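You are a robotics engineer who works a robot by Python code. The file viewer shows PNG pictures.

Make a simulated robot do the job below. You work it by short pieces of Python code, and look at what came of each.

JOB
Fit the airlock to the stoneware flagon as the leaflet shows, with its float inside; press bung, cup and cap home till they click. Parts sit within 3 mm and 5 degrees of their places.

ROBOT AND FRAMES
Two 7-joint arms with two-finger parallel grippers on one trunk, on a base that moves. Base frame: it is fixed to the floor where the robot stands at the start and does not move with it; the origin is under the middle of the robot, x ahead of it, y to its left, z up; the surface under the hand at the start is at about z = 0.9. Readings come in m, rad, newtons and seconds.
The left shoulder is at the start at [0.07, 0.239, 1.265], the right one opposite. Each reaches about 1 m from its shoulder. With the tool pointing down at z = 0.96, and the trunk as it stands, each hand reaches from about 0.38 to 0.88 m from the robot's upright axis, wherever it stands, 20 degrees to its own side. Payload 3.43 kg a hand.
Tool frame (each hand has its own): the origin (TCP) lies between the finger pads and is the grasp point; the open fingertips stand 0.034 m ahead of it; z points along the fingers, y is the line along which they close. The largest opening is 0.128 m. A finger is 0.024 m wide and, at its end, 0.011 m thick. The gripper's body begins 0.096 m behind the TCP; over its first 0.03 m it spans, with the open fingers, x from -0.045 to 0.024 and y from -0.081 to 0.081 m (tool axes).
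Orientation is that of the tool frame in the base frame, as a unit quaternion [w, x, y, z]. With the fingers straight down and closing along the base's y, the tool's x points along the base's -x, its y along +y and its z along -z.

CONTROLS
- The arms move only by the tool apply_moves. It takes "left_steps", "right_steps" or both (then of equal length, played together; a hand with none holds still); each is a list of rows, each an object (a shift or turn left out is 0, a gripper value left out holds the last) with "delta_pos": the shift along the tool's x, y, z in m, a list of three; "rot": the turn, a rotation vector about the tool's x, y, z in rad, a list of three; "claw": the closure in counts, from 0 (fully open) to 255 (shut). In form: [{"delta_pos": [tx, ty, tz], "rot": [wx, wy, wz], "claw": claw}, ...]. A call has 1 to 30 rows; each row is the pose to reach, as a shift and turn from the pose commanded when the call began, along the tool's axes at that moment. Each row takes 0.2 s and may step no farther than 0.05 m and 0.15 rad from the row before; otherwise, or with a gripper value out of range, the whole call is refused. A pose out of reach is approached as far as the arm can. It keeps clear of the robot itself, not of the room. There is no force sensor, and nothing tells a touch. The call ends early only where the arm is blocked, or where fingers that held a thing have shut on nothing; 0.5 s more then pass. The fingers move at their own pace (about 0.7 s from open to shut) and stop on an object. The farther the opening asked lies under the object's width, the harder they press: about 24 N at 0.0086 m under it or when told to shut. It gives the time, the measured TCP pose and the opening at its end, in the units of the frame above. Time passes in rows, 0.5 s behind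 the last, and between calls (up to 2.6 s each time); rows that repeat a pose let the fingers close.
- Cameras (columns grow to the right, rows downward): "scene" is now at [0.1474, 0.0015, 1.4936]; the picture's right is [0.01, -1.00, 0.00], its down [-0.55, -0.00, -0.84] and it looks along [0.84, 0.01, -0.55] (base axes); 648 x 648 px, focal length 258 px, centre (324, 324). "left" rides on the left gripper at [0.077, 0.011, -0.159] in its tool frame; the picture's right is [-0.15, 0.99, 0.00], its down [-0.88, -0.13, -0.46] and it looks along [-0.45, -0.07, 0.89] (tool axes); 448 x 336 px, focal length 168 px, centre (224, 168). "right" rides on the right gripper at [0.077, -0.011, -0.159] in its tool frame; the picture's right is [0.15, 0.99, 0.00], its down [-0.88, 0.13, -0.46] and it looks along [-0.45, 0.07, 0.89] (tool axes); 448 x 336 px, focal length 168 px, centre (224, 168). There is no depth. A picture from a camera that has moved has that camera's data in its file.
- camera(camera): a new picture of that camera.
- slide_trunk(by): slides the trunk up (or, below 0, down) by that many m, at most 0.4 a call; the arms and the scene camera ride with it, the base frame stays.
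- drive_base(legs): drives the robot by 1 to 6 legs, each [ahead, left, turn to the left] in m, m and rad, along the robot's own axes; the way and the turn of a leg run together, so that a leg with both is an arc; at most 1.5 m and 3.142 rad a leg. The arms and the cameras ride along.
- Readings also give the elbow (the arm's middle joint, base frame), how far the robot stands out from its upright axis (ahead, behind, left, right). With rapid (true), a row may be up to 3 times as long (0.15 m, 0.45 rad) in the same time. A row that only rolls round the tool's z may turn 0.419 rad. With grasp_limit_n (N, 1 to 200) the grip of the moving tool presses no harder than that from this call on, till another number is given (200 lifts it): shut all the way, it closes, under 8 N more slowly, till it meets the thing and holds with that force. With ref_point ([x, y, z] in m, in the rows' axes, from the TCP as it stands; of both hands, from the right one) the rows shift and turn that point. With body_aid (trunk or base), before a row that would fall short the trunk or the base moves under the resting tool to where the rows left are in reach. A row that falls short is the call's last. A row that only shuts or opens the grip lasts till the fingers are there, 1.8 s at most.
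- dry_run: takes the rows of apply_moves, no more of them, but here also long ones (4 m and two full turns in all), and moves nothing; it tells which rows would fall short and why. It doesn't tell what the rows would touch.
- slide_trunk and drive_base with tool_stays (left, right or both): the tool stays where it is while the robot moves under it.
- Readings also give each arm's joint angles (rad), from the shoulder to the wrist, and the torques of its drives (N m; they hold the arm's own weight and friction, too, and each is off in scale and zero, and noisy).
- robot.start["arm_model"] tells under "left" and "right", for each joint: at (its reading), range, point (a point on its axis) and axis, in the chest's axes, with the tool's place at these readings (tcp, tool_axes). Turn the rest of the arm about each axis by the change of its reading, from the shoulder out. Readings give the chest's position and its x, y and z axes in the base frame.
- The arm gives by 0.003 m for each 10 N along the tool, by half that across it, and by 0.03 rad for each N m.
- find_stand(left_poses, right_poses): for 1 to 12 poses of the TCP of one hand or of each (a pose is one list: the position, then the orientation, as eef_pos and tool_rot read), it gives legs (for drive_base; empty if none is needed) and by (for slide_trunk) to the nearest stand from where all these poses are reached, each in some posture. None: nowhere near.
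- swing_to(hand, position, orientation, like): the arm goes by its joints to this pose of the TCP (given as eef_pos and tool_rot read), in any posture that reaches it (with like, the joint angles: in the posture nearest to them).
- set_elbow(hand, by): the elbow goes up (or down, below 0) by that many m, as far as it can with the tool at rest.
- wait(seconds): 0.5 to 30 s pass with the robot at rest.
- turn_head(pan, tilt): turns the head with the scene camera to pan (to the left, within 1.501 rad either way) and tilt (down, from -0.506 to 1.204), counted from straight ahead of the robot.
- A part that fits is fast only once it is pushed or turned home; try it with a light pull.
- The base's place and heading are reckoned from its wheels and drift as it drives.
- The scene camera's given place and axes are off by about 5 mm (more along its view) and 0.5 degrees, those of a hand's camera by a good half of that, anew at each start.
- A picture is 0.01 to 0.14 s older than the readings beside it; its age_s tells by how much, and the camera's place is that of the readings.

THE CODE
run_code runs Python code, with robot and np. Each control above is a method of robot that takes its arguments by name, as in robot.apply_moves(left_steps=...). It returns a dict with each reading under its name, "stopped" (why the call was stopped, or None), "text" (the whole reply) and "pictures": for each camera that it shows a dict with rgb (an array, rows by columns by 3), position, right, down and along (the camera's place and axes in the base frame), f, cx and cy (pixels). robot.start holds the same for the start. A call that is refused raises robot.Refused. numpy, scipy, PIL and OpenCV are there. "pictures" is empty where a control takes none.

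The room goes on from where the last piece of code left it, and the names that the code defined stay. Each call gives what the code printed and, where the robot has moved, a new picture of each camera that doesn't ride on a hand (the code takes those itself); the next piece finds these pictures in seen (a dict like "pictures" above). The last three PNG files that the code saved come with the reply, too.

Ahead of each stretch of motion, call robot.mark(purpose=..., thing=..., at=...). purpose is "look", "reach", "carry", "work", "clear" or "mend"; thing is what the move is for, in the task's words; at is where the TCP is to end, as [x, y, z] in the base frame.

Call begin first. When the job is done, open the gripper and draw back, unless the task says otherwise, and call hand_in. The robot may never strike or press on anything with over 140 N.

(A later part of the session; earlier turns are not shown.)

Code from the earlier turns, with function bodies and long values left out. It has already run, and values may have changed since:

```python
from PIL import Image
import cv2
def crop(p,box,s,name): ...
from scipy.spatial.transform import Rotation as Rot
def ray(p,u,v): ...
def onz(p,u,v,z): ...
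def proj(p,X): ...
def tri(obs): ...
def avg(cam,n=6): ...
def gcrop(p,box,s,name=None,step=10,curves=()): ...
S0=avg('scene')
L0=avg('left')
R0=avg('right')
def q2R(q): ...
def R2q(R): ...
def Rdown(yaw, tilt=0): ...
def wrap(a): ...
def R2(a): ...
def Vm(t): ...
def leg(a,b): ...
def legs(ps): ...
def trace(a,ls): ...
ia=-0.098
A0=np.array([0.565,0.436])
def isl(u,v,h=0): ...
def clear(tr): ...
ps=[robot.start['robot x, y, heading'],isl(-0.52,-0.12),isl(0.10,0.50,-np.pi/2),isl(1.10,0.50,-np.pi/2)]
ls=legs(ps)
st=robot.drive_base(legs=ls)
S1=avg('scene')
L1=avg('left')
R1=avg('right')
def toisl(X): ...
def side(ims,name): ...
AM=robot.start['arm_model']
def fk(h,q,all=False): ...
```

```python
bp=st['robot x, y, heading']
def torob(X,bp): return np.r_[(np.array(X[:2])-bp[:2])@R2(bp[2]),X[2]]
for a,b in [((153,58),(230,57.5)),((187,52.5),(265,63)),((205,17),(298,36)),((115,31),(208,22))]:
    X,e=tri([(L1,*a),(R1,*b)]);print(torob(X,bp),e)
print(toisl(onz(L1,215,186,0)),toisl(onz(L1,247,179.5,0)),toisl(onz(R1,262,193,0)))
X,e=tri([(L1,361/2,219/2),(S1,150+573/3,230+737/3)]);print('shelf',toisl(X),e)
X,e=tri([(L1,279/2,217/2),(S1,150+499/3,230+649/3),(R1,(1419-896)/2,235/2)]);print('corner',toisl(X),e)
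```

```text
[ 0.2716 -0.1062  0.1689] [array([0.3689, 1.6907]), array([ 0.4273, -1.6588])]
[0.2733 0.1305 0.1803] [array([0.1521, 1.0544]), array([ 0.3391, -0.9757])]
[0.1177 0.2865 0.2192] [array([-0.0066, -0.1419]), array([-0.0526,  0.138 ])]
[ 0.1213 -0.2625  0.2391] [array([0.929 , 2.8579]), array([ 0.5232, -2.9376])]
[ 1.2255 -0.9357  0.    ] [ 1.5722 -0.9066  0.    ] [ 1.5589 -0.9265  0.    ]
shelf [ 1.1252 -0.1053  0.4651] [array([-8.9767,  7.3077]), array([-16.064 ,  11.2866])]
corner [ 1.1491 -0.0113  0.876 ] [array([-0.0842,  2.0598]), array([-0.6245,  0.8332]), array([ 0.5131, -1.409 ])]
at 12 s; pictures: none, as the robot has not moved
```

```python
TS=isl(1.46,-0.52,np.radians(-154))
ps=[st['robot x, y, heading'],isl(1.60,0.08,np.radians(-150)),TS]
ls=legs(ps);print(ls,clear(trace(ps[0],ls)).round(2))
robot.mark(purpose='reach',thing='bung and cup on the tray',at=[1.32,-0.56,1.35])
st=robot.drive_base(legs=ls);print(st['text'])
S2=avg('scene');L2=avg('left');R2p=avg('right')
Image.fromarray(np.hstack([L2['rgb'],R2p['rgb']])).resize((1792,672),Image.BICUBIC).save('c.png')
c=proj(S2,[1.29,-0.52,0.91]).astype(int);gcrop(S2,(c[0]-55,c[1]-40,c[0]+55,c[1]+35),12,'a.png')
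```

```text
[[0.13898815302312395, 0.6566682596503338, -1.0449938779914945], [0.4053779191070025, 0.4641367872834684, -0.06981317007977328]] [0.51 0.5  0.49 0.49 0.48 0.47 0.47 0.46 0.46 0.46 0.45 0.45 0.45 0.45
 0.45 0.45 0.46 0.46 0.46 0.47 0.47 0.46 0.45 0.44 0.43 0.43 0.42 0.41
 0.41 0.4  0.39 0.38 0.38 0.37 0.36 0.35 0.34 0.34 0.33 0.32]
time_s: 19.4
left_eef_pos: [1.5598, -0.7376, 1.3601]
left_tool_rot: [-0.001, 0.985, 0.173, 0.0]
left_gripper_width: 0.128
left_joint angles: [-0.454, 2.478, 0.705, 1.581, 2.356, -1.587, 0.546]
left_joint torques: [18.19, 9.27, 7.69, -5.9, 0.09, 0.04, 0.03]
left_elbow: [1.8981, -0.7783, 1.5701]
right_eef_pos: [1.4481, -0.2994, 1.347]
right_tool_rot: [-0.001, 0.986, 0.17, 0.001]
right_gripper_width: 0.128
right_joint angles: [2.274, 0.506, -1.669, 1.716, -0.927, 1.724, -1.911]
right_joint torques: [21.5, -2.75, 7.73, -3.28, -0.01, -0.12, -0.04]
right_elbow: [1.4792, 0.031, 1.5139]
trunk travel left (down, up): [-0.745, 0.195]
robot x, y, heading: [1.9643, -0.2366, -2.797]
stands out: [0.606, 0.299, 0.576, 0.488]
chest position: [1.9637, -0.2394, 1.2642]
chest axes: [[-0.9417, -0.3364, -0.0042], [0.3364, -0.9417, -0.0011], [-0.0036, -0.0025, 1.0]]
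head pan, tilt: [0.007, 0.576]
cut short: leg 1
at 19 s; pictures: scene, c.png, a.png
```

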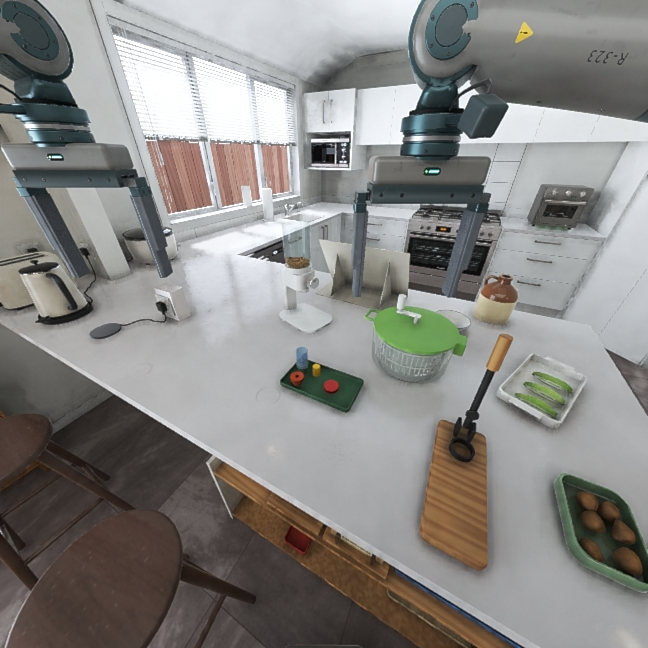

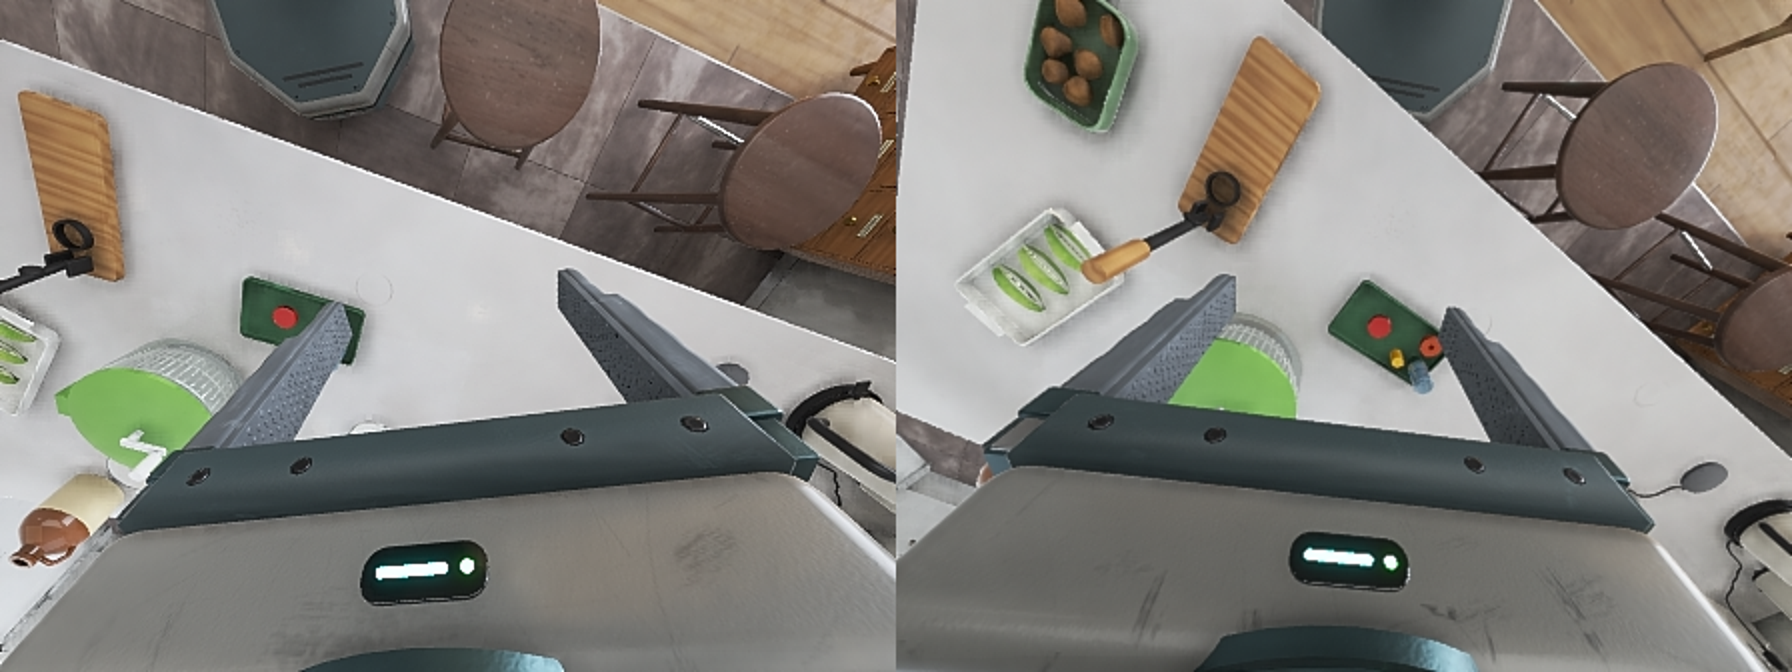

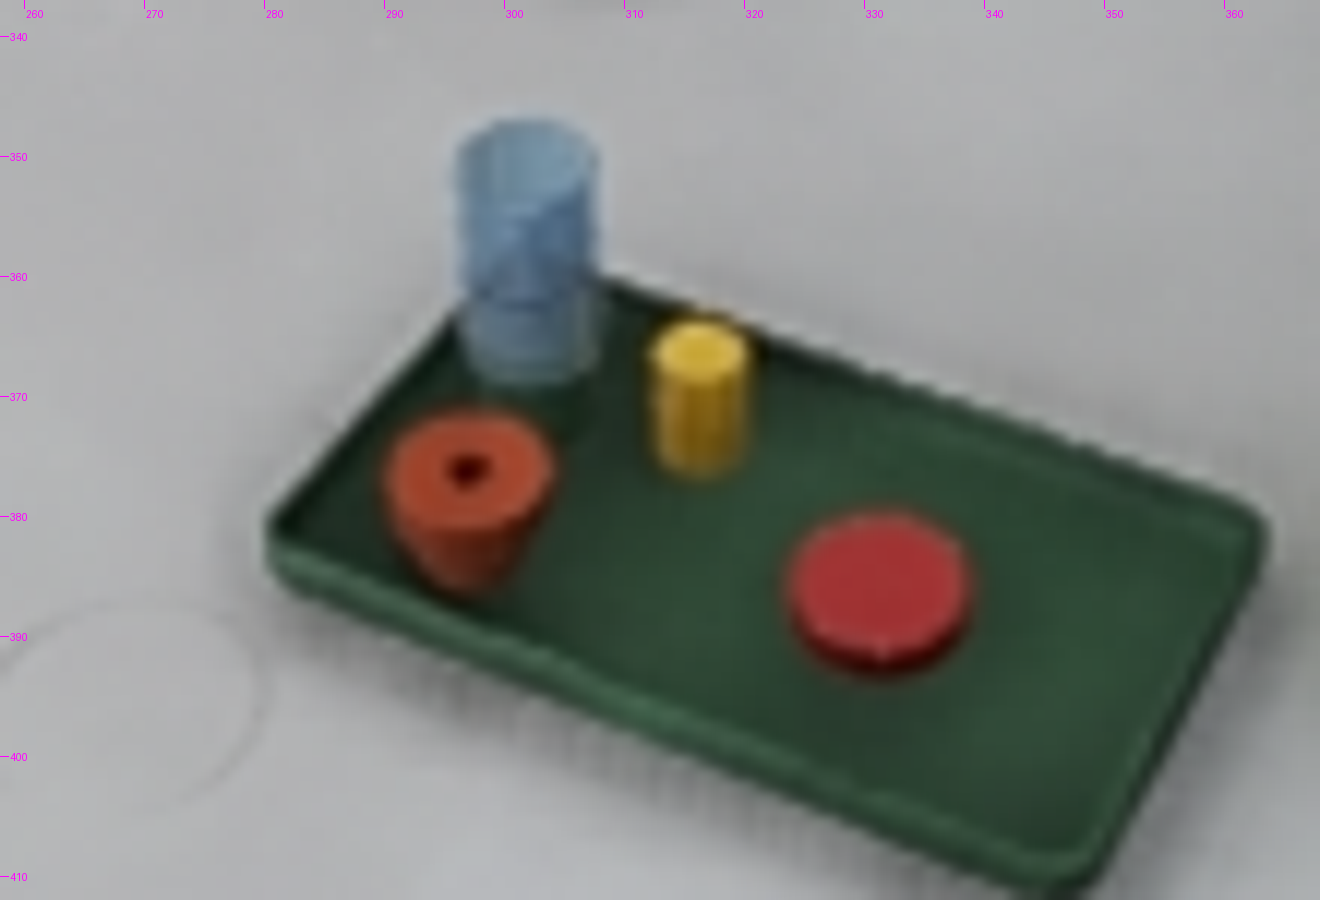

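```python
gcrop(R2p,(210,135,285,205),14,'a.png')
bp=st['robot x, y, heading']
s=lambda x,y:(258+x/12,337+y/12)
print(c)
r=lambda x,y:((x-896)/2,y/2)
for n,o in dict(bung=[(S2,*s(468,469)),(R2p,*r(1431,347))],cup=[(S2,*s(527,166)),(R2p,*r(1424,384))],fl=[(S2,*s(700,351)),(R2p,*r(1399,361))],cap=[(S2,*s(880,582)),(R2p,*r(1380,327)),(L2,284/2,317/2)],nut=[(S2,505,337),(R2p,*r(1093,274))]).items():
    X,e=tri(o);print(n,X,torob(X,bp),e)
# straightness of the counter edge
def edgepts(p,a,b,n=30,w=4):
    from scipy.ndimage import map_coordinates
    g=p['rgbf'].mean(2);a=np.array(a,float);b=np.array(b,float);t=(b-a)/np.linalg.norm(b-a);nn=np.array([-t[1],t[0]]);o=[]
    for s_ in np.linspace(0,1,n):
        c_=a+(b-a)*s_;ks=np.arange(-w,w+.01,.1);P=c_+ks[:,None]*nn
        v=np.mean([map_coordinates(g,[P[:,1]-.5+j*t[1],P[:,0]-.5+j*t[0]],order=3) for j in (-2,-1,0,1,2)],0);d=np.abs(np.gradient(v));o.append(ks[d.argmax()])
    return np.array(o)
print(edgepts(S2,(20,335),(530,640)).round(1))
print(edgepts(L2,(8,23),(270,118)).round(1))
print(edgepts(R2p,(200,5),(440,224)).round(1))
```

```text
[313 377]
bung [ 1.3129 -0.5671  0.921 ] [0.7248 0.091  0.921 ] [array([-0.3359, -0.2491]), array([-0.2538, -0.1858])]
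cup [ 1.2614 -0.5703  0.9809] [0.7743 0.0767 0.9809] [array([-0.2685, -0.2134]), array([-0.2179, -0.1703])]
fl [ 1.2595 -0.5241  0.9296] [0.7605 0.0325 0.9296] [array([-0.4274, -0.3009]), array([-0.3248, -0.2435])]
cap [ 1.305  -0.457   0.9119] [ 0.695  -0.0153  0.9119] [array([-0.1947, -0.218 ]), array([ 0.1517, -1.3737]), array([0.1188, 1.2494])]
nut [ 1.323  -0.0964  1.1952] [ 0.5562 -0.3486  1.1952] [array([-0.1799, -0.0065]), array([-0.2113, -0.0386])]
[ 0.5  0.8  1.2  1.5  1.8  2.1  2.5  2.8  3.1  3.4  3.7  4.   4.   4.
  4.  -0.7 -0.6 -0.5 -0.2 -0.2  0.   0.1  0.4  0.4  0.5  0.5  0.7  0.8
  0.9  1. ]
[-0.9 -0.8 -0.8 -0.9 -0.9 -0.9 -0.8 -1.  -1.  -0.9 -1.  -1.2 -1.  -1.1
 -1.  -1.2 -1.1 -1.1 -1.2 -1.2 -1.2 -1.2 -1.3 -1.3 -1.2 -1.3 -1.5 -1.3
 -1.4 -1.5]
[ 0.6  0.5  0.4  0.4  0.2  0.1  0.2  0.2  0.  -0.1 -0.1 -0.3 -0.2 -0.4
 -0.4 -0.5 -0.7 -0.8 -0.8 -0.8 -0.9 -1.1 -1.2 -1.1 -1.1 -1.1 -1.3 -1.3
 -1.4 -1.3]
at 19 s; pictures: a.png
```

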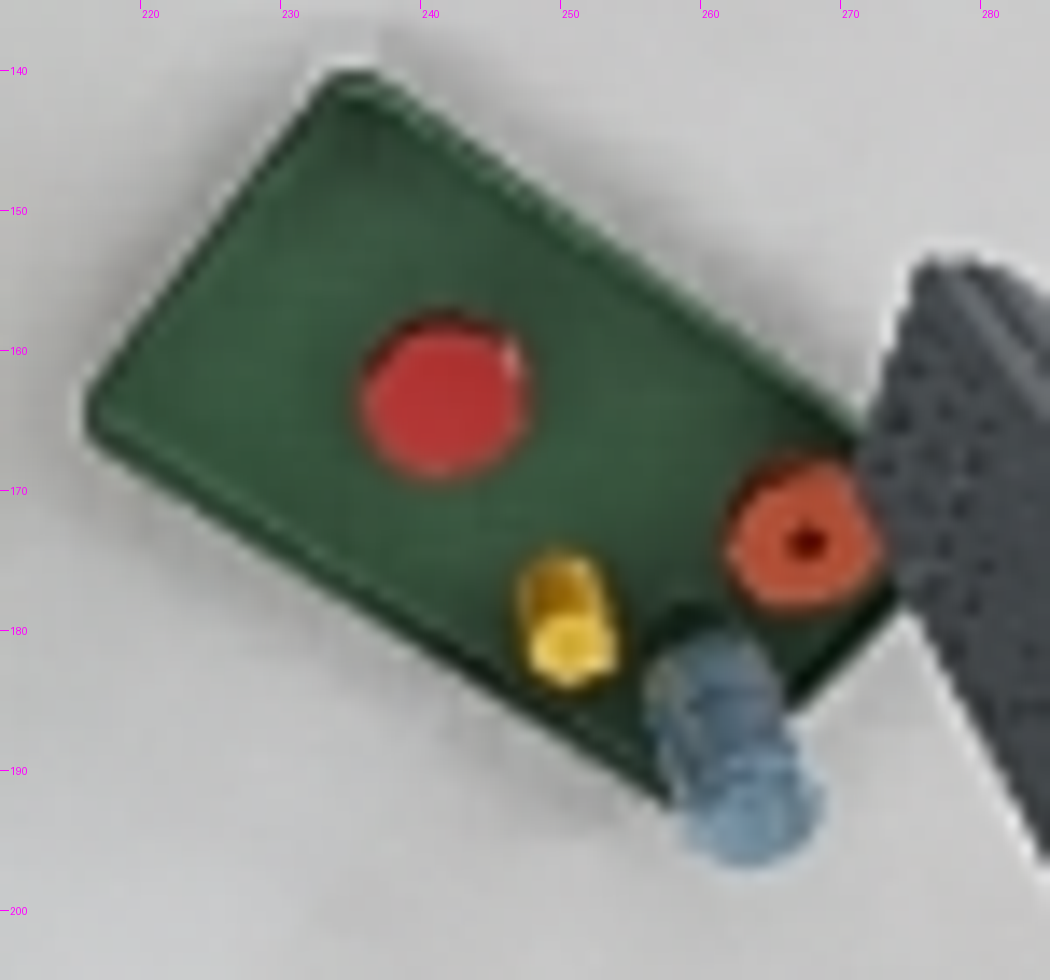

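```python
from scipy.spatial.transform import Slerp
from scipy.interpolate import PchipInterpolator
CMD={}
def meas(h,s=None):
    s=s or st;return np.array(s[h+'_eef_pos']),q2R(s[h+'_tool_rot'])
def sync(*hs):
    for h in hs or ('left','right'): CMD[h]=meas(h)
def claw(w): return int(round(np.clip(255*(1-w/0.128),0,255)))
def path(h,wps,n=None,v=0.04,w=0.12):
    P=[CMD[h][0]]+[np.array(p,float) for p,_ in wps];Rs=[CMD[h][1]]
    for _,R in wps: Rs.append(Rs[-1] if R is None else R)
    d=[max(np.linalg.norm(b-a)/v,Rot.from_matrix(Ra.T@Rb).magnitude()/w,1e-3) for a,b,Ra,Rb in zip(P[:-1],P[1:],Rs[:-1],Rs[1:])]
    s=np.r_[0,np.cumsum(d)];m=int(np.ceil(s[-1]))+2
    if n is None: n=m
    sp=np.ones(n)
    if n>=5: sp[[0,-1]]=.33;sp[[1,-2]]=.7
    t=np.minimum(np.cumsum(sp)/sp.sum()*s[-1],s[-1])
    return list(zip(PchipInterpolator(s,np.array(P))(t),Slerp(s,Rot.from_matrix(np.array(Rs)))(t).as_matrix()))
def torows(h,pp,cl=None):
    P0,R0_=CMD[h];o=[]
    for p,R in pp:
        r={'delta_pos':(R0_.T@(p-P0)).tolist(),'rot':Rot.from_matrix(R0_.T@R).as_rotvec().tolist()}
        if cl is not None: r['claw']=cl
        o.append(r)
    return o
def rep(h):
    P,R=meas(h);print(h,'t',st['time_s'],'pos',P,'err mm',((P-CMD[h][0])*1000).round(1),'rot err deg',np.degrees(Rot.from_matrix(R@CMD[h][1].T).as_rotvec()).round(2),'w',st[h+'_gripper_width'],'q',st[h+'_joint angles'],'tq',st[h+'_joint torques'],'chest z',st['chest position'][2],'stopped',st['stopped'])
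def go(dry=False,v=0.04,w=0.12,cl={},extra={},**hw):
    global st
    n=max(len(path(h,x,v=v,w=w)) for h,x in hw.items());pp={h:path(h,x,n,v=v,w=w) for h,x in hw.items()}
    a={h+'_steps':torows(h,pp[h],cl.get(h)) for h in hw}
    if dry: print(n,robot.dry_run(**a)['text']);return
    st=robot.apply_moves(**a,**extra)
    for h in hw: CMD[h]=pp[h][-1];rep(h)
def grip(h,c,**k):
    global st
    st=robot.apply_moves(**{h+'_steps':[{'claw':c}]},**k);rep(h)
def rob(x,y,z):
    b=st['robot x, y, heading'];return np.r_[np.array(b[:2])+R2(b[2])@[x,y],z]
sync();hd=bp[2];st2=st
go(dry=True,right=[(rob(.70,.07,1.13),Rdown(hd+.1)),(rob(.725,.091,0.94),None)])
go(dry=True,left=[(rob(.75,.1,1.15),Rdown(hd-.2)),(rob(.774,.077,0.975),None)])
side([gcrop(R2p,(130,125,185,185),10,step=5),gcrop(R2p,(260,140,315,200),10,step=5)],'a.png')
side([gcrop(L2,(135,140,190,200),10,step=5),gcrop(L2,(265,125,320,185),10,step=5)],'b.png')
for h,p in (('left',L2),('right',R2p)):
    P,R=meas(h);print(R.T@(p['position']-P),R.T@p['right'],R.T@p['down'],R.T@p['along'],p['f'])
```

```text
16 every row is in reach
16 left hand would fall short: row 5, 6, 7, 8, 9, 10, 11, 12, 13, 14, 15, 16 (row 5: joint 1, 2 at its end (1 is at the shoulder); short by 0.045 m and 0.035 rad; another posture of the arm reaches the last pose; with body_aid the robot looks for a place from which the rows are in reach)
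[ 0.0778  0.0105 -0.1587] [-0.1494  0.9888 -0.0003] [-0.8809 -0.1332 -0.4543] [-0.4493 -0.0676  0.8909] 168.5
[ 0.0777 -0.01   -0.1605] [ 0.1463  0.9893 -0.0006] [-0.88    0.1298 -0.4566] [-0.4518  0.0673  0.8896] 168.5
at 19 s; pictures: scene, a.png, b.png
```

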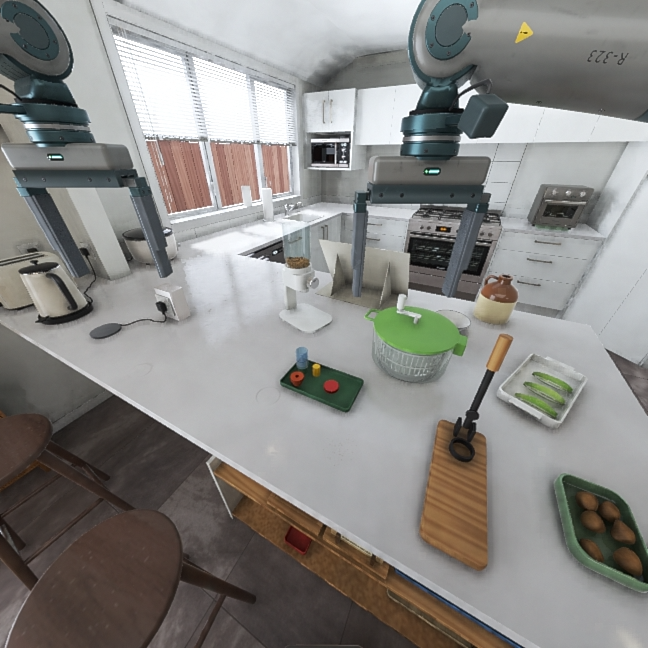

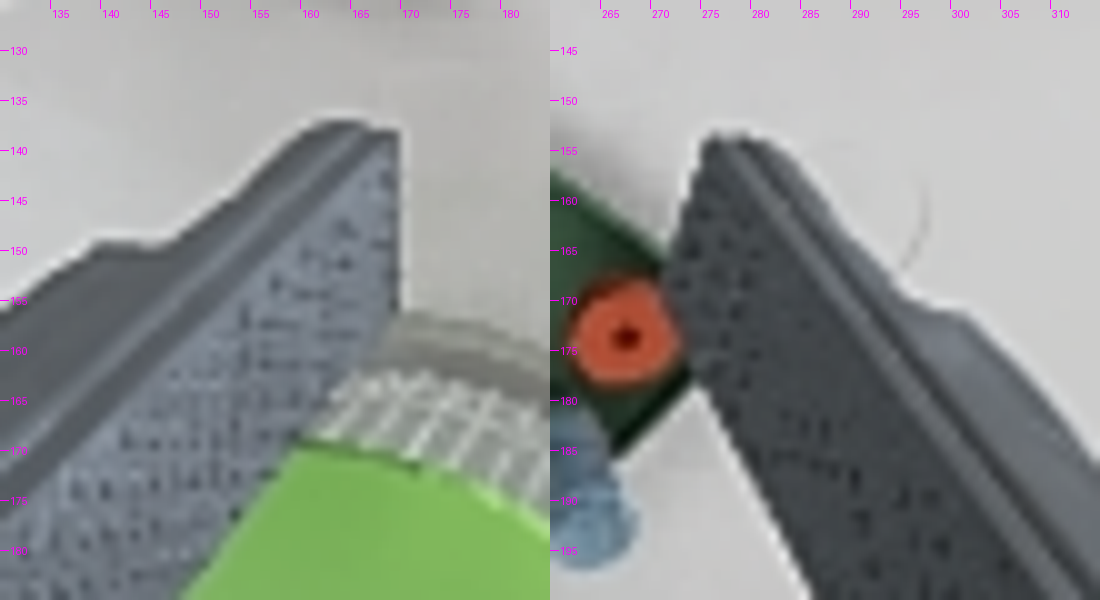

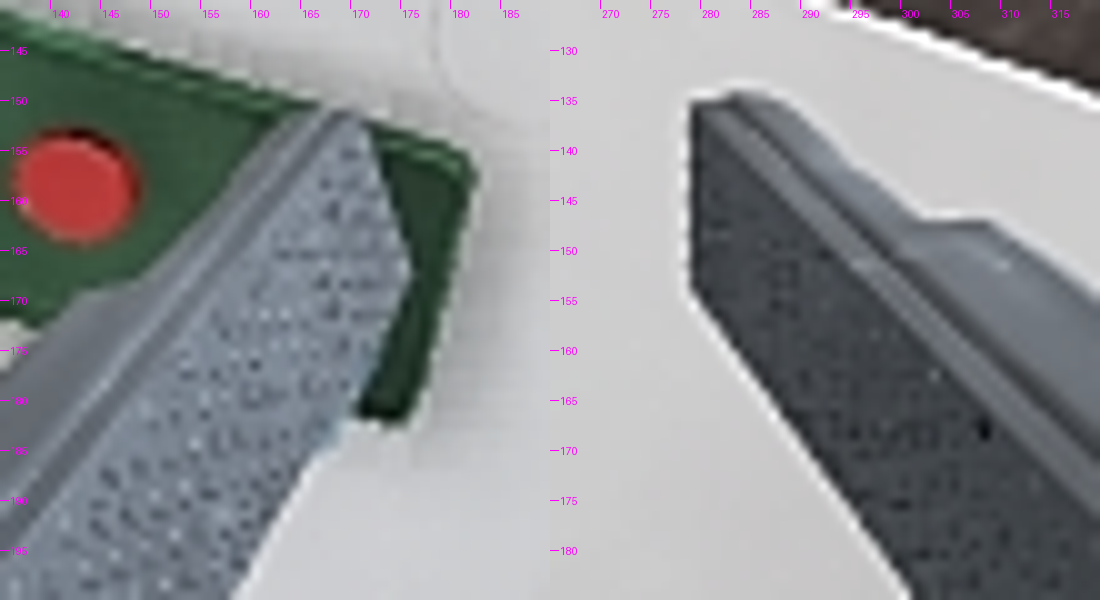

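```python
def shot(cam,n=6):
    p=avg(cam,n);p['cam']=cam;p['T']={h:meas(h) for h in ('left','right')};p['w']={h:st[h+'_gripper_width'] for h in ('left','right')};p['st']=st;return p
S2=shot('scene');L2=shot('left');R2p=shot('right')
def tips(p,h,w=None):
    P,R=p['T'][h];w=p['w'][h] if w is None else w
    return np.array([P+R@[x,y,.034] for y in (-w/2,w/2) for x in (.012,-.012)])
print(proj(R2p,tips(R2p,'right')),[(170,138),(170,156.3),(275.3,153.6),(270.8,170)])
print(proj(L2,tips(L2,'left')),[(171,151),(176.1,167.5),(279,135.2),(279,153.7)])
tg=rob(.722,.089,1.04)
robot.mark(purpose='reach',thing='bung',at=rob(.725,.091,0.943).tolist())
go(right=[(rob(.68,.05,1.16),Rdown(hd+.08)),(tg,Rdown(hd+.1))],cl={'right':claw(.07)})
Ra=shot('right');Sa=shot('scene');La=shot('left')
gcrop(Ra,(150,90,300,220),8,'a.png');gcrop(Sa,(255,280,365,410),8,'b.png')
```

```text
[[170.5778 135.834 ]
 [170.5194 154.4493]
 [275.5306 150.6513]
 [270.2673 167.798 ]] [(170, 138), (170, 156.3), (275.3, 153.6), (270.8, 170)]
[[171.7836 151.9521]
 [177.1608 169.1606]
 [277.4083 136.7088]
 [277.5431 155.4206]] [(171, 151), (176.1, 167.5), (279, 135.2), (279, 153.7)]
right t 23.2 pos [ 1.316  -0.5639  1.0419] err mm [1.2 0.4 1.9] rot err deg [-0.14  0.09  0.07] w 0.0699 q [1.712, -0.106, -1.854, 0.853, -1.269, 1.436, -2.323] tq [30.99, 1.55, 6.82, -1.23, -0.06, -0.08, -0.03] chest z 1.2634 stopped None
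at 23 s; pictures: scene, a.png, b.png
```

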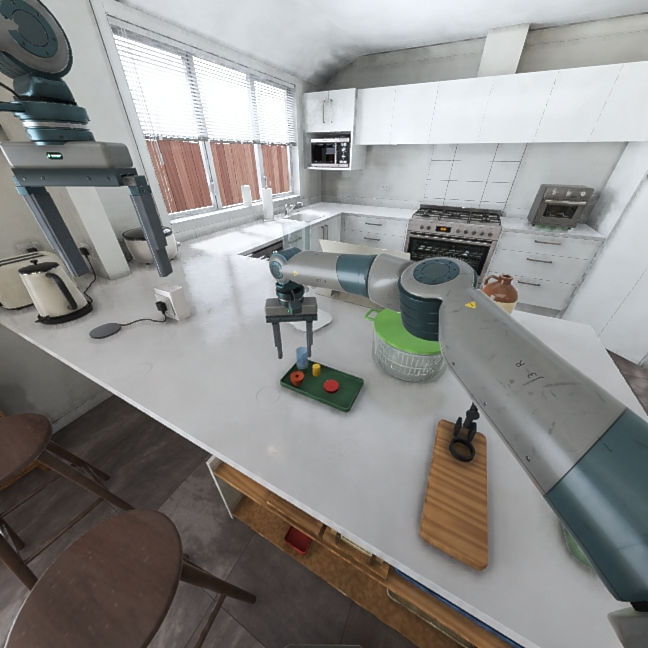

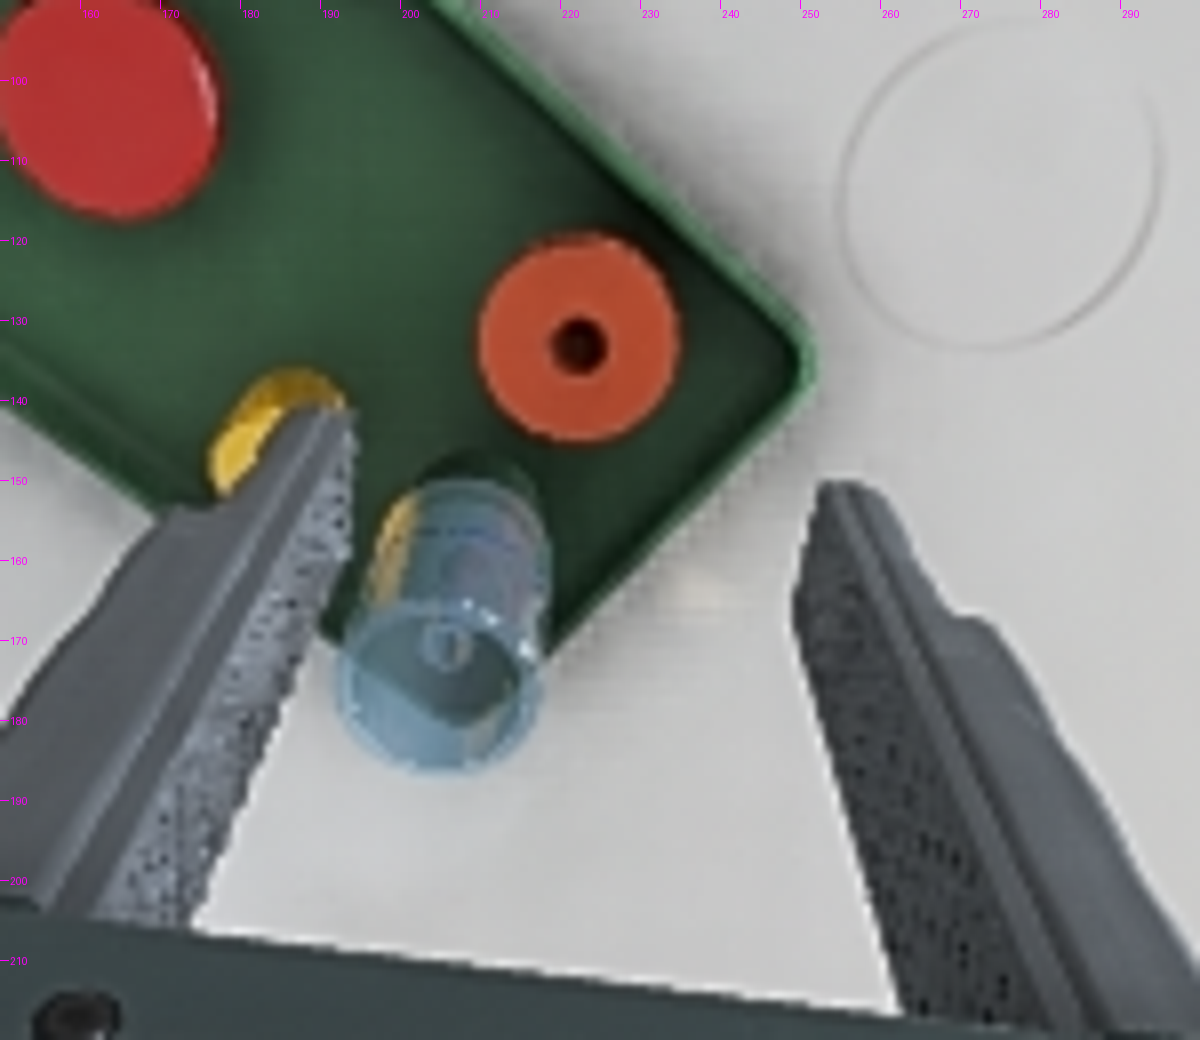

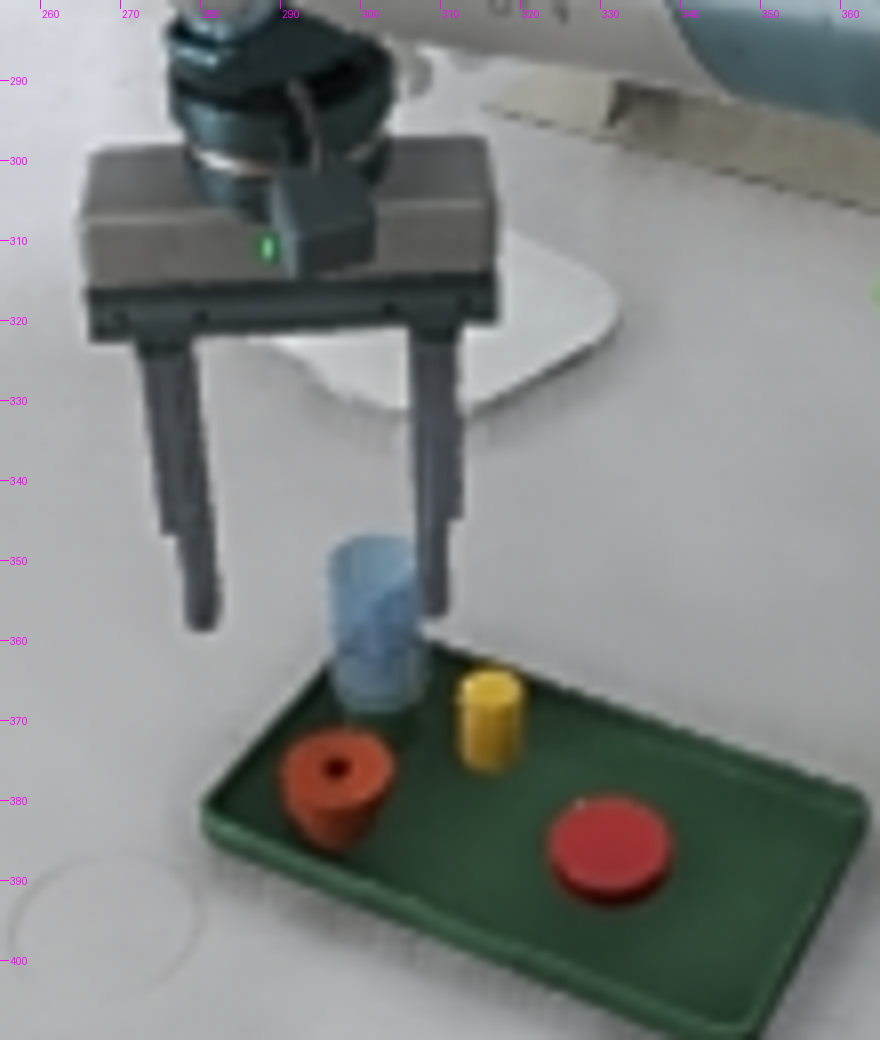

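```python
print(torob(st['right_elbow'],bp))
from scipy.optimize import least_squares
from scipy.ndimage import map_coordinates
for p,cn in ((S0,'scene'),(L0,'left'),(R0,'right'),(S1,'scene'),(L1,'left'),(R1,'right')): p['cam']=cn
CAL={k:np.zeros(6) for k in ('scene','left','right')}
def cor(p,cal=None):
    x=(cal or CAL)[p['cam']];p=p.get('raw',p);M=np.array([p['right'],p['down'],p['along']]).T
    U,_,Vt=np.linalg.svd(M);M=U@Vt
    q=dict(p);q['raw']=p;q['position']=p['position']+M@x[:3];M=M@Rot.from_rotvec(x[3:]).as_matrix();q['right'],q['down'],q['along']=M.T;return q
def Hz(p,z):
    M=np.array([p['right'],p['down'],p['along']]);K=np.array([[p['f'],0,p['cx']-.5],[0,p['f'],p['cy']-.5],[0,0,1]])
    return K@np.c_[M[:,0],M[:,1],M@(np.array([0,0,z])-p['position'])]
def match(A,B,zs,thr=.9):
    gA=A['rgbf'].mean(2).astype(np.float32);gB=B['rgbf'].mean(2).astype(np.float32);gA=cv2.GaussianBlur(gA,(0,0),.7)
    pts=cv2.goodFeaturesToTrack(gA,400,.004,6,blockSize=5)[:,0].astype(int);best={};r=6;s=6
    for z in zs:
        H=Hz(B,z)@np.linalg.inv(Hz(A,z));W=cv2.warpPerspective(gB,H,gA.shape[::-1],flags=cv2.INTER_CUBIC|cv2.WARP_INVERSE_MAP,borderValue=-1000);W=cv2.GaussianBlur(W,(0,0),.7)
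        for x,y in pts:
            if min(x,y)<r+s or x>=gA.shape[1]-r-s or y>=gA.shape[0]-r-s: continue
            w=W[y-r-s:y+r+s+1,x-r-s:x+r+s+1]
            if w.min()<0: continue
            m=cv2.matchTemplate(w,gA[y-r:y+r+1,x-r:x+r+1],cv2.TM_CCOEFF_NORMED);j,i=np.unravel_index(m.argmax(),m.shape)
            if m[j,i]<thr or min(i,j)==0 or max(i,j)==2*s: continue
            g=np.array([m[j,i+1]-m[j,i-1],m[j+1,i]-m[j-1,i]])/2;xy=(m[j+1,i+1]+m[j-1,i-1]-m[j+1,i-1]-m[j-1,i+1])/4
            Hs=np.array([[m[j,i+1]+m[j,i-1]-2*m[j,i],xy],[xy,m[j+1,i]+m[j-1,i]-2*m[j,i]]])
            if np.linalg.eigvalsh(Hs).max()>-.03: continue
            d=-np.linalg.solve(Hs,g);q=H@[x+i-s+d[0],y+j-s+d[1],1]
            if (x,y) not in best or best[(x,y)][0]<m[j,i]: best[(x,y)]=(m[j,i],[x+.5,y+.5,q[0]/q[2]+.5,q[1]/q[2]+.5])
    return np.array([v[1] for v in best.values()]).reshape(-1,4)
PAIRS=[]
def addpair(A,B,zs=(0,.65,.89,.92,1.0)):
    m=match(cor(A),cor(B),zs);print(A['cam'],B['cam'],len(m))
    if len(m): PAIRS.append((A,B,m))
for A,B in [(L0,R0),(L0,S0),(R0,S0),(L1,R1),(L1,S1),(R1,S1),(L2,R2p),(L2,S2),(R2p,S2),(R2p,Ra),(Sa,Ra),(La,Ra)]: addpair(A,B)
def rays(p,uv):
    d=np.outer((uv[:,0]-p['cx'])/p['f'],p['right'])+np.outer((uv[:,1]-p['cy'])/p['f'],p['down'])+p['along'];return d
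def epi(A,B,m):
    a=rays(A,m[:,:2]);b=rays(B,m[:,2:]);t=B['position']-A['position'];na=np.cross(t,b);nb=np.cross(t,a)
    return (a*na).sum(1)/np.sqrt(((na@A['right'])**2+(na@A['down'])**2)/A['f']**2+((nb@B['right'])**2+(nb@B['down'])**2)/B['f']**2)
KN=[(R2p,tips(R2p,'right'),[(170,138),(170,156.3),(275.3,153.6),(270.8,170)],.3),(L2,tips(L2,'left'),[(171,151),(176.1,167.5),(279,135.2),(279,153.7)],.3),
 (Ra,tips(Ra,'right'),[(150+357/8,90+410/8),(150+351/8,90+556/8),(150+819/8,90+482/8),(150+792/8,90+618/8)],.4)]
MP={'bung':[(S2,*s(468,469)),(R2p,210+806/14,135+542/14),(Ra,150+579.5/8,90+346/8)],'cup':[(S2,*s(527,166)),(R2p,210+752/14,135+808/14),(Ra,150+440/8,90+687/8)],'cap':[(S2,*s(880,582)),(R2p,210+443/14,135+403/14),(L2,135+(76)/10,140+190/10)]}
def calib():
    ks=list(CAL)
    def res(x,v=False):
        cal={k:x[6*i:6*i+6] for i,k in enumerate(ks)};o=[]
        for k in ks: o.append(cal[k]/([.004,.004,.007,.008,.008,.008] if k=='scene' else [.0025,.0025,.004,.005,.005,.005]))
        for A,B,m in PAIRS:
            e=epi(cor(A,cal),cor(B,cal),m)
            if v: print(A['cam'],B['cam'],len(e),np.median(e).round(2),np.median(abs(e)).round(2))
            e=e/.35;o.append(np.sign(e)*np.sqrt(np.log1p(e**2))*min(1,np.sqrt(25/len(e))))
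        for p,X,uv,sg in KN:
            e=(proj(cor(p,cal),X)-uv).ravel();o.append(e/sg)
            if v: print('known',p['cam'],e.round(1))
        for n,ob in MP.items():
            X,e=tri([(cor(p,cal),u,v_) for p,u,v_ in ob]);o.append(np.ravel(e)/.25)
            if v: print(n,X,np.ravel(e).round(1))
        return np.concatenate(o)
    r=least_squares(res,np.concatenate([CAL[k] for k in ks]),x_scale=.003);res(r.x,True)
    sd=np.sqrt(np.diag(np.linalg.inv(r.jac.T@r.jac)))
    for i,k in enumerate(ks): CAL[k]=r.x[6*i:6*i+6];print(k,CAL[k],sd[6*i:6*i+6])
calib()
gcrop(cor(Sa),(265,330,325,395),16,'a.png',5,[tips(Sa,'right')])
```

```text
[ 0.4877 -0.163   1.3136]
left right 78
left scene 49
right scene 38
left right 56
left scene 51
right scene 51
left right 22
left scene 19
right scene 39
right right 8
scene right 2
left right 4
left right 78 0.14 0.15
left scene 49 0.02 0.08
right scene 38 0.18 0.19
left right 56 -0.12 0.14
left scene 51 0.01 0.1
right scene 51 0.01 0.22
left right 22 0.16 0.81
left scene 19 -0.05 0.49
right scene 39 -0.29 0.41
right right 8 0.12 0.42
scene right 2 0.16 0.19
left right 4 -0.08 0.2
known right [-0.6  0.  -0.6  0.3 -0.3 -0.6 -1.1  0.2]
known left [-0.1 -0.5  0.4  0.6 -0.1 -0.3 -0.   0.4]
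known right [ 1.6  0.3  0.9  0.3  1.4 -0.6  0.6 -0.1]
bung [ 1.3201 -0.5586  0.9326] [ 0.  -0.  -0.1 -0.   0.2 -0. ]
cup [ 1.2656 -0.5645  0.9866] [-0.  -0.  -0.  -0.  -0.   0.1]
cap [ 1.3017 -0.4557  0.9111] [-0.   0.2  0.  -0.  -0.1  0.1]
scene [-0.0012  0.0016  0.008   0.0027  0.0038 -0.0017] [0.001  0.0011 0.0009 0.0017 0.0014 0.0015]
left [ 0.0014 -0.0002  0.0043 -0.0071 -0.0074 -0.0006] [0.0004 0.0003 0.0005 0.0012 0.0013 0.0012]
right [ 0.002  -0.0021  0.0012  0.0039 -0.0042 -0.0018] [0.0004 0.0003 0.0005 0.0013 0.0014 0.0014]
at 23 s; pictures: a.png
```

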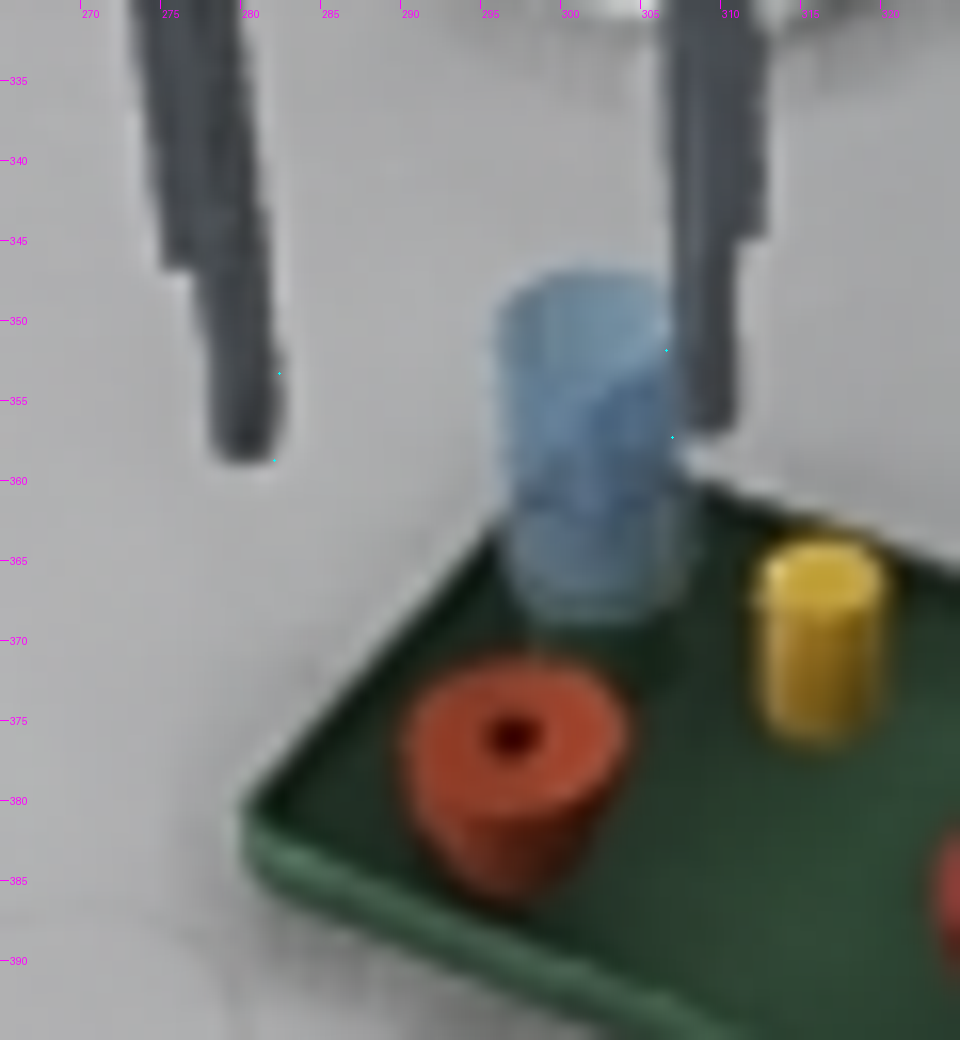

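```python
r_=robot.camera(camera='right');print(r_['text']);print(st['right_eef_pos'],st['right_tool_rot'])
for p in (R2p,Ra):
    P,R=p['T']['right'];print(R.T@(p['position']-P),R.T@p['right'],R.T@p['down'],R.T@p['along'])
for p in (L2,La):
    P,R=p['T']['left'];print(R.T@(p['position']-P),R.T@p['right'],R.T@p['down'],R.T@p['along'])
for h,p in (('right',R0),('left',L0)):
    P,R=meas(h,robot.start);print(R.T@(p['position']-P),R.T@p['right'],R.T@p['down'],R.T@p['along'])
def circ(c,r,dz=0,R=np.eye(3),n=36):
    a=np.linspace(0,2*np.pi,n,endpoint=False);return np.array(c)+np.c_[r*np.cos(a),r*np.sin(a),np.full(n,dz)]@R.T
B=np.array([1.3201,-0.5586,0.9326]);C=np.array([1.2656,-0.5645,0.9866]);K=np.array([1.3017,-0.4557,0.9111])
F,e=tri([(cor(S2),*s(700,351)),(cor(R2p),210+573/14,135+648/14)]);print(F,e)
cv=[circ(B,.020),circ(B,.0055),circ(B,.02,-.012),circ(B,.012,-.032),circ(C,.0175),circ(C,.0175,-.055),circ(K,.0215),circ(K,.0215,-.012),circ(F,.012),circ(F,.012,-.035)]
gcrop(cor(Sa),(275,340,345,400),18,'a.png',5,cv);gcrop(cor(Ra),(140,80,260,195),10,'b.png',10,cv)
```

```text
taken
[1.316, -0.5639, 1.0419] [0.001, 0.975, 0.221, -0.001]
[ 0.0777 -0.01   -0.1605] [ 0.1463  0.9893 -0.0006] [-0.88    0.1298 -0.4566] [-0.4518  0.0673  0.8896]
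[ 0.0769 -0.0126 -0.1607] [ 0.1453  0.9894 -0.002 ] [-0.8812  0.1285 -0.4549] [-0.4498  0.0679  0.8906]
[ 0.0778  0.0105 -0.1587] [-0.1494  0.9888 -0.0003] [-0.8809 -0.1332 -0.4543] [-0.4493 -0.0676  0.8909]
[ 0.077   0.01   -0.1602] [-0.1497  0.9888 -0.0006] [-0.8802 -0.1334 -0.4556] [-0.4505 -0.0677  0.8902]
[ 0.0765 -0.0104 -0.1604] [ 0.1467  0.9892 -0.0009] [-0.8808  0.1302 -0.4553] [-0.4502  0.0676  0.8904]
[ 0.0764  0.0111 -0.1605] [-0.1476  0.989  -0.0003] [-0.8801 -0.1315 -0.4563] [-0.4514 -0.0671  0.8898]
[ 1.2616 -0.5194  0.9344] [array([-0.0495, -0.0341]), array([-0.0379, -0.0299])]
at 23 s; pictures: a.png, b.png
```

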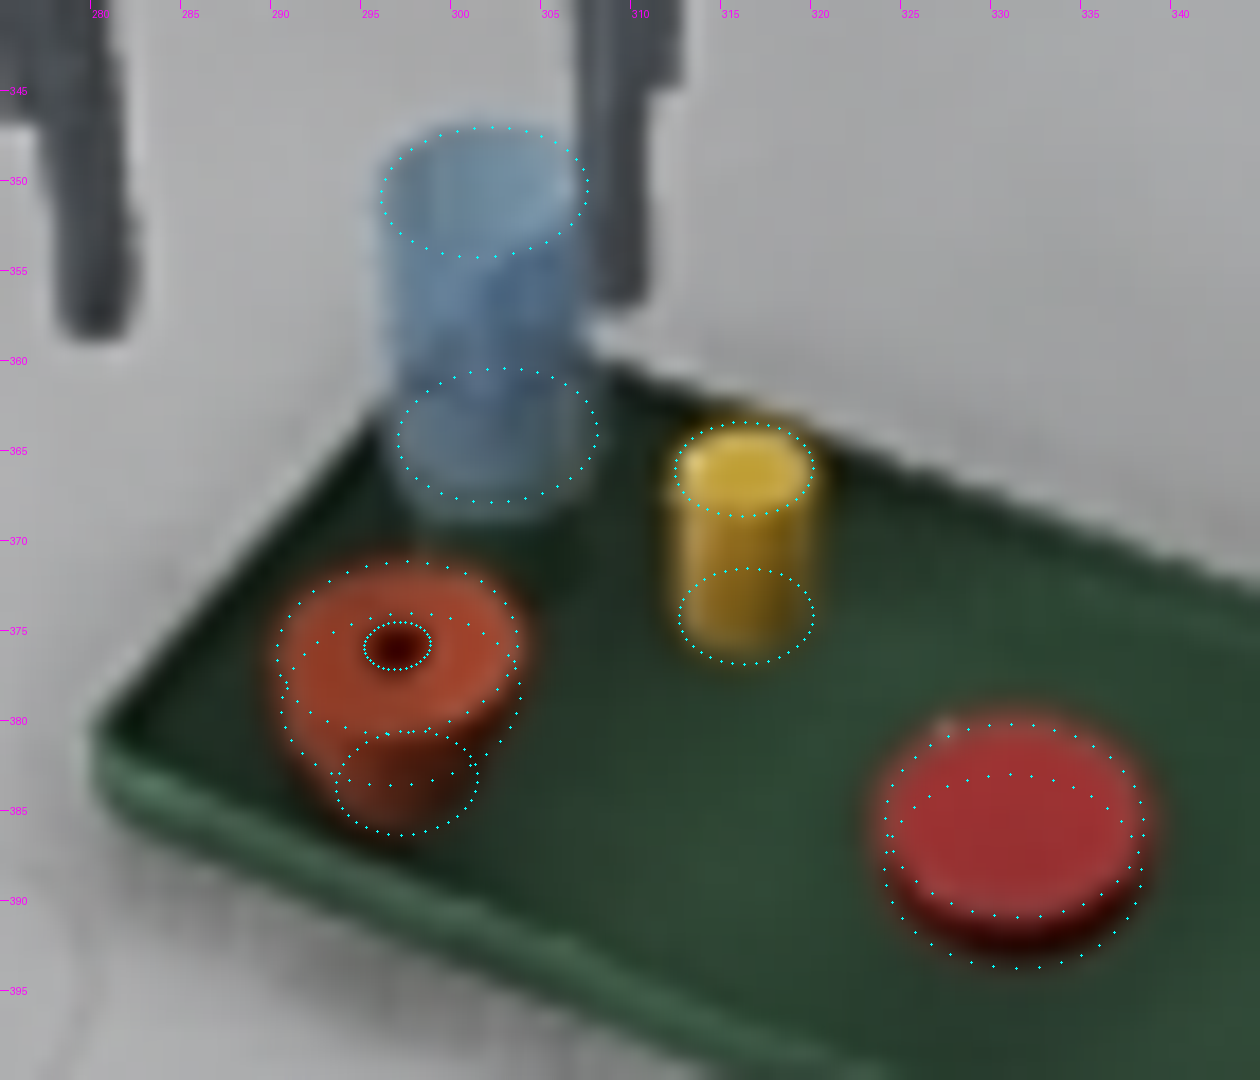

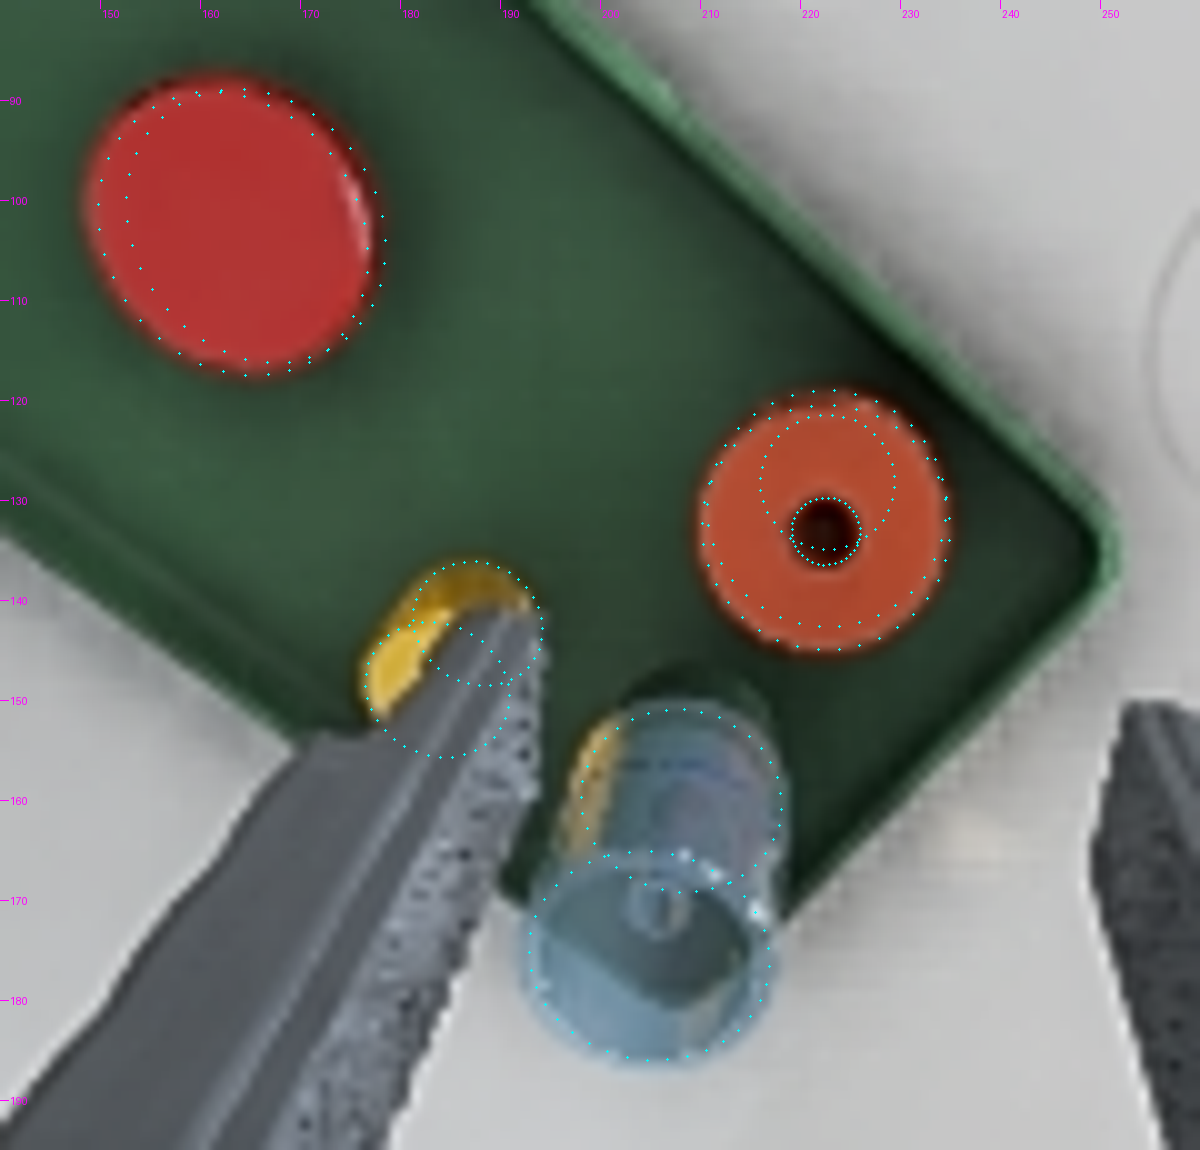

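```python
print(L2['position'],La['position'],L2['T']['left'][0],La['T']['left'][0]);print(L2['along'],La['along'],S2['position'],Sa['position'],S2['along'],Sa['along'])
print([robot.camera(camera='right')['pictures']['right']['position'] for i in range(3)],Ra['position'])
def orth(M):
    U,_,Vt=np.linalg.svd(M);return U@Vt
MNT={'right':(np.array([.077,-.011,-.1595]),orth(np.array([[.1465,.9892,-.0005],[-.8806,.130,-.4556],[-.4506,.0674,.8902]]).T)),
     'left':(np.array([.077,.011,-.1595]),orth(np.array([[-.1485,.9889,-.0003],[-.8804,-.1324,-.4555],[-.4505,-.0675,.8903]]).T))}
def tool(p):
    p=p.get('raw',p);t,Mm=MNT[p['cam']];R=orth(np.array([p['right'],p['down'],p['along']]).T)@Mm.T;return p['position']-R@t,R
def tipsc(p,w=None):
    P,R=tool(p);w=p['w'][p['cam']] if w is None else w
    return np.array([P+R@[x,y,.034] for y in (-w/2,w/2) for x in (.012,-.012)])
KN=[(p,tipsc(p),uv,sg) for p,X,uv,sg in KN]
calib()
print(tool(Ra)[0],CMD['right'][0],meas('right')[0],tool(R2p)[0]-R2p['T']['right'][0])
```

```text
[ 1.6366 -0.7213  1.5188] [ 1.6368 -0.7196  1.5206] [ 1.5598 -0.7376  1.3601] [ 1.561  -0.7364  1.3604]
[-0.4458 -0.0878 -0.8909] [-0.4466 -0.0899 -0.8902] [ 1.8288 -0.2891  1.4935] [ 1.8288 -0.2897  1.4927] [-0.7855 -0.2865 -0.5485] [-0.7856 -0.2861 -0.5486]
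[array([ 1.3802, -0.519 ,  1.2024]), array([ 1.3802, -0.519 ,  1.2024]), array([ 1.3802, -0.519 ,  1.2024])] [ 1.3802 -0.519   1.2024]
left right 78 0.16 0.17
left scene 49 0.04 0.07
right scene 38 0.17 0.19
left right 56 -0.09 0.1
left scene 51 -0.01 0.11
right scene 51 0.01 0.22
left right 22 0.04 0.77
left scene 19 -0.11 0.57
right scene 39 -0.24 0.32
right right 8 0.13 0.43
scene right 2 0.16 0.18
left right 4 -0.27 0.3
known right [ 0.1 -0.   0.1  0.3  0.5 -0.6 -0.3  0.2]
known left [-0.1 -0.6  0.4  0.4 -0.1 -0.3 -0.1  0.4]
known right [ 0.2  0.3 -0.4  0.3  0.2 -0.5 -0.7 -0. ]
bung [ 1.3205 -0.5587  0.9339] [ 0.  -0.1 -0.1 -0.   0.2 -0.1]
cup [ 1.2661 -0.5645  0.9879] [-0.  -0.  -0.  -0.1 -0.   0.1]
cap [ 1.3025 -0.4557  0.9127] [-0.1  0.2  0.1 -0.1 -0.1  0.2]
scene [-0.0012  0.0022  0.0078  0.0043  0.0034 -0.002 ] [0.001  0.0011 0.0009 0.0017 0.0014 0.0015]
left [ 0.0008 -0.0016  0.0045 -0.008  -0.0077 -0.0018] [0.0004 0.0003 0.0005 0.0012 0.0013 0.0012]
right [ 0.002  -0.002   0.0004  0.0034 -0.0037 -0.0024] [0.0004 0.0003 0.0005 0.0014 0.0014 0.0014]
[ 1.3154 -0.5625  1.043 ] [ 1.3148 -0.5643  1.04  ] [ 1.316  -0.5639  1.0419] [ 0.0008 -0.0007  0.0011]
at 23 s; pictures: none, as the robot has not moved
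```

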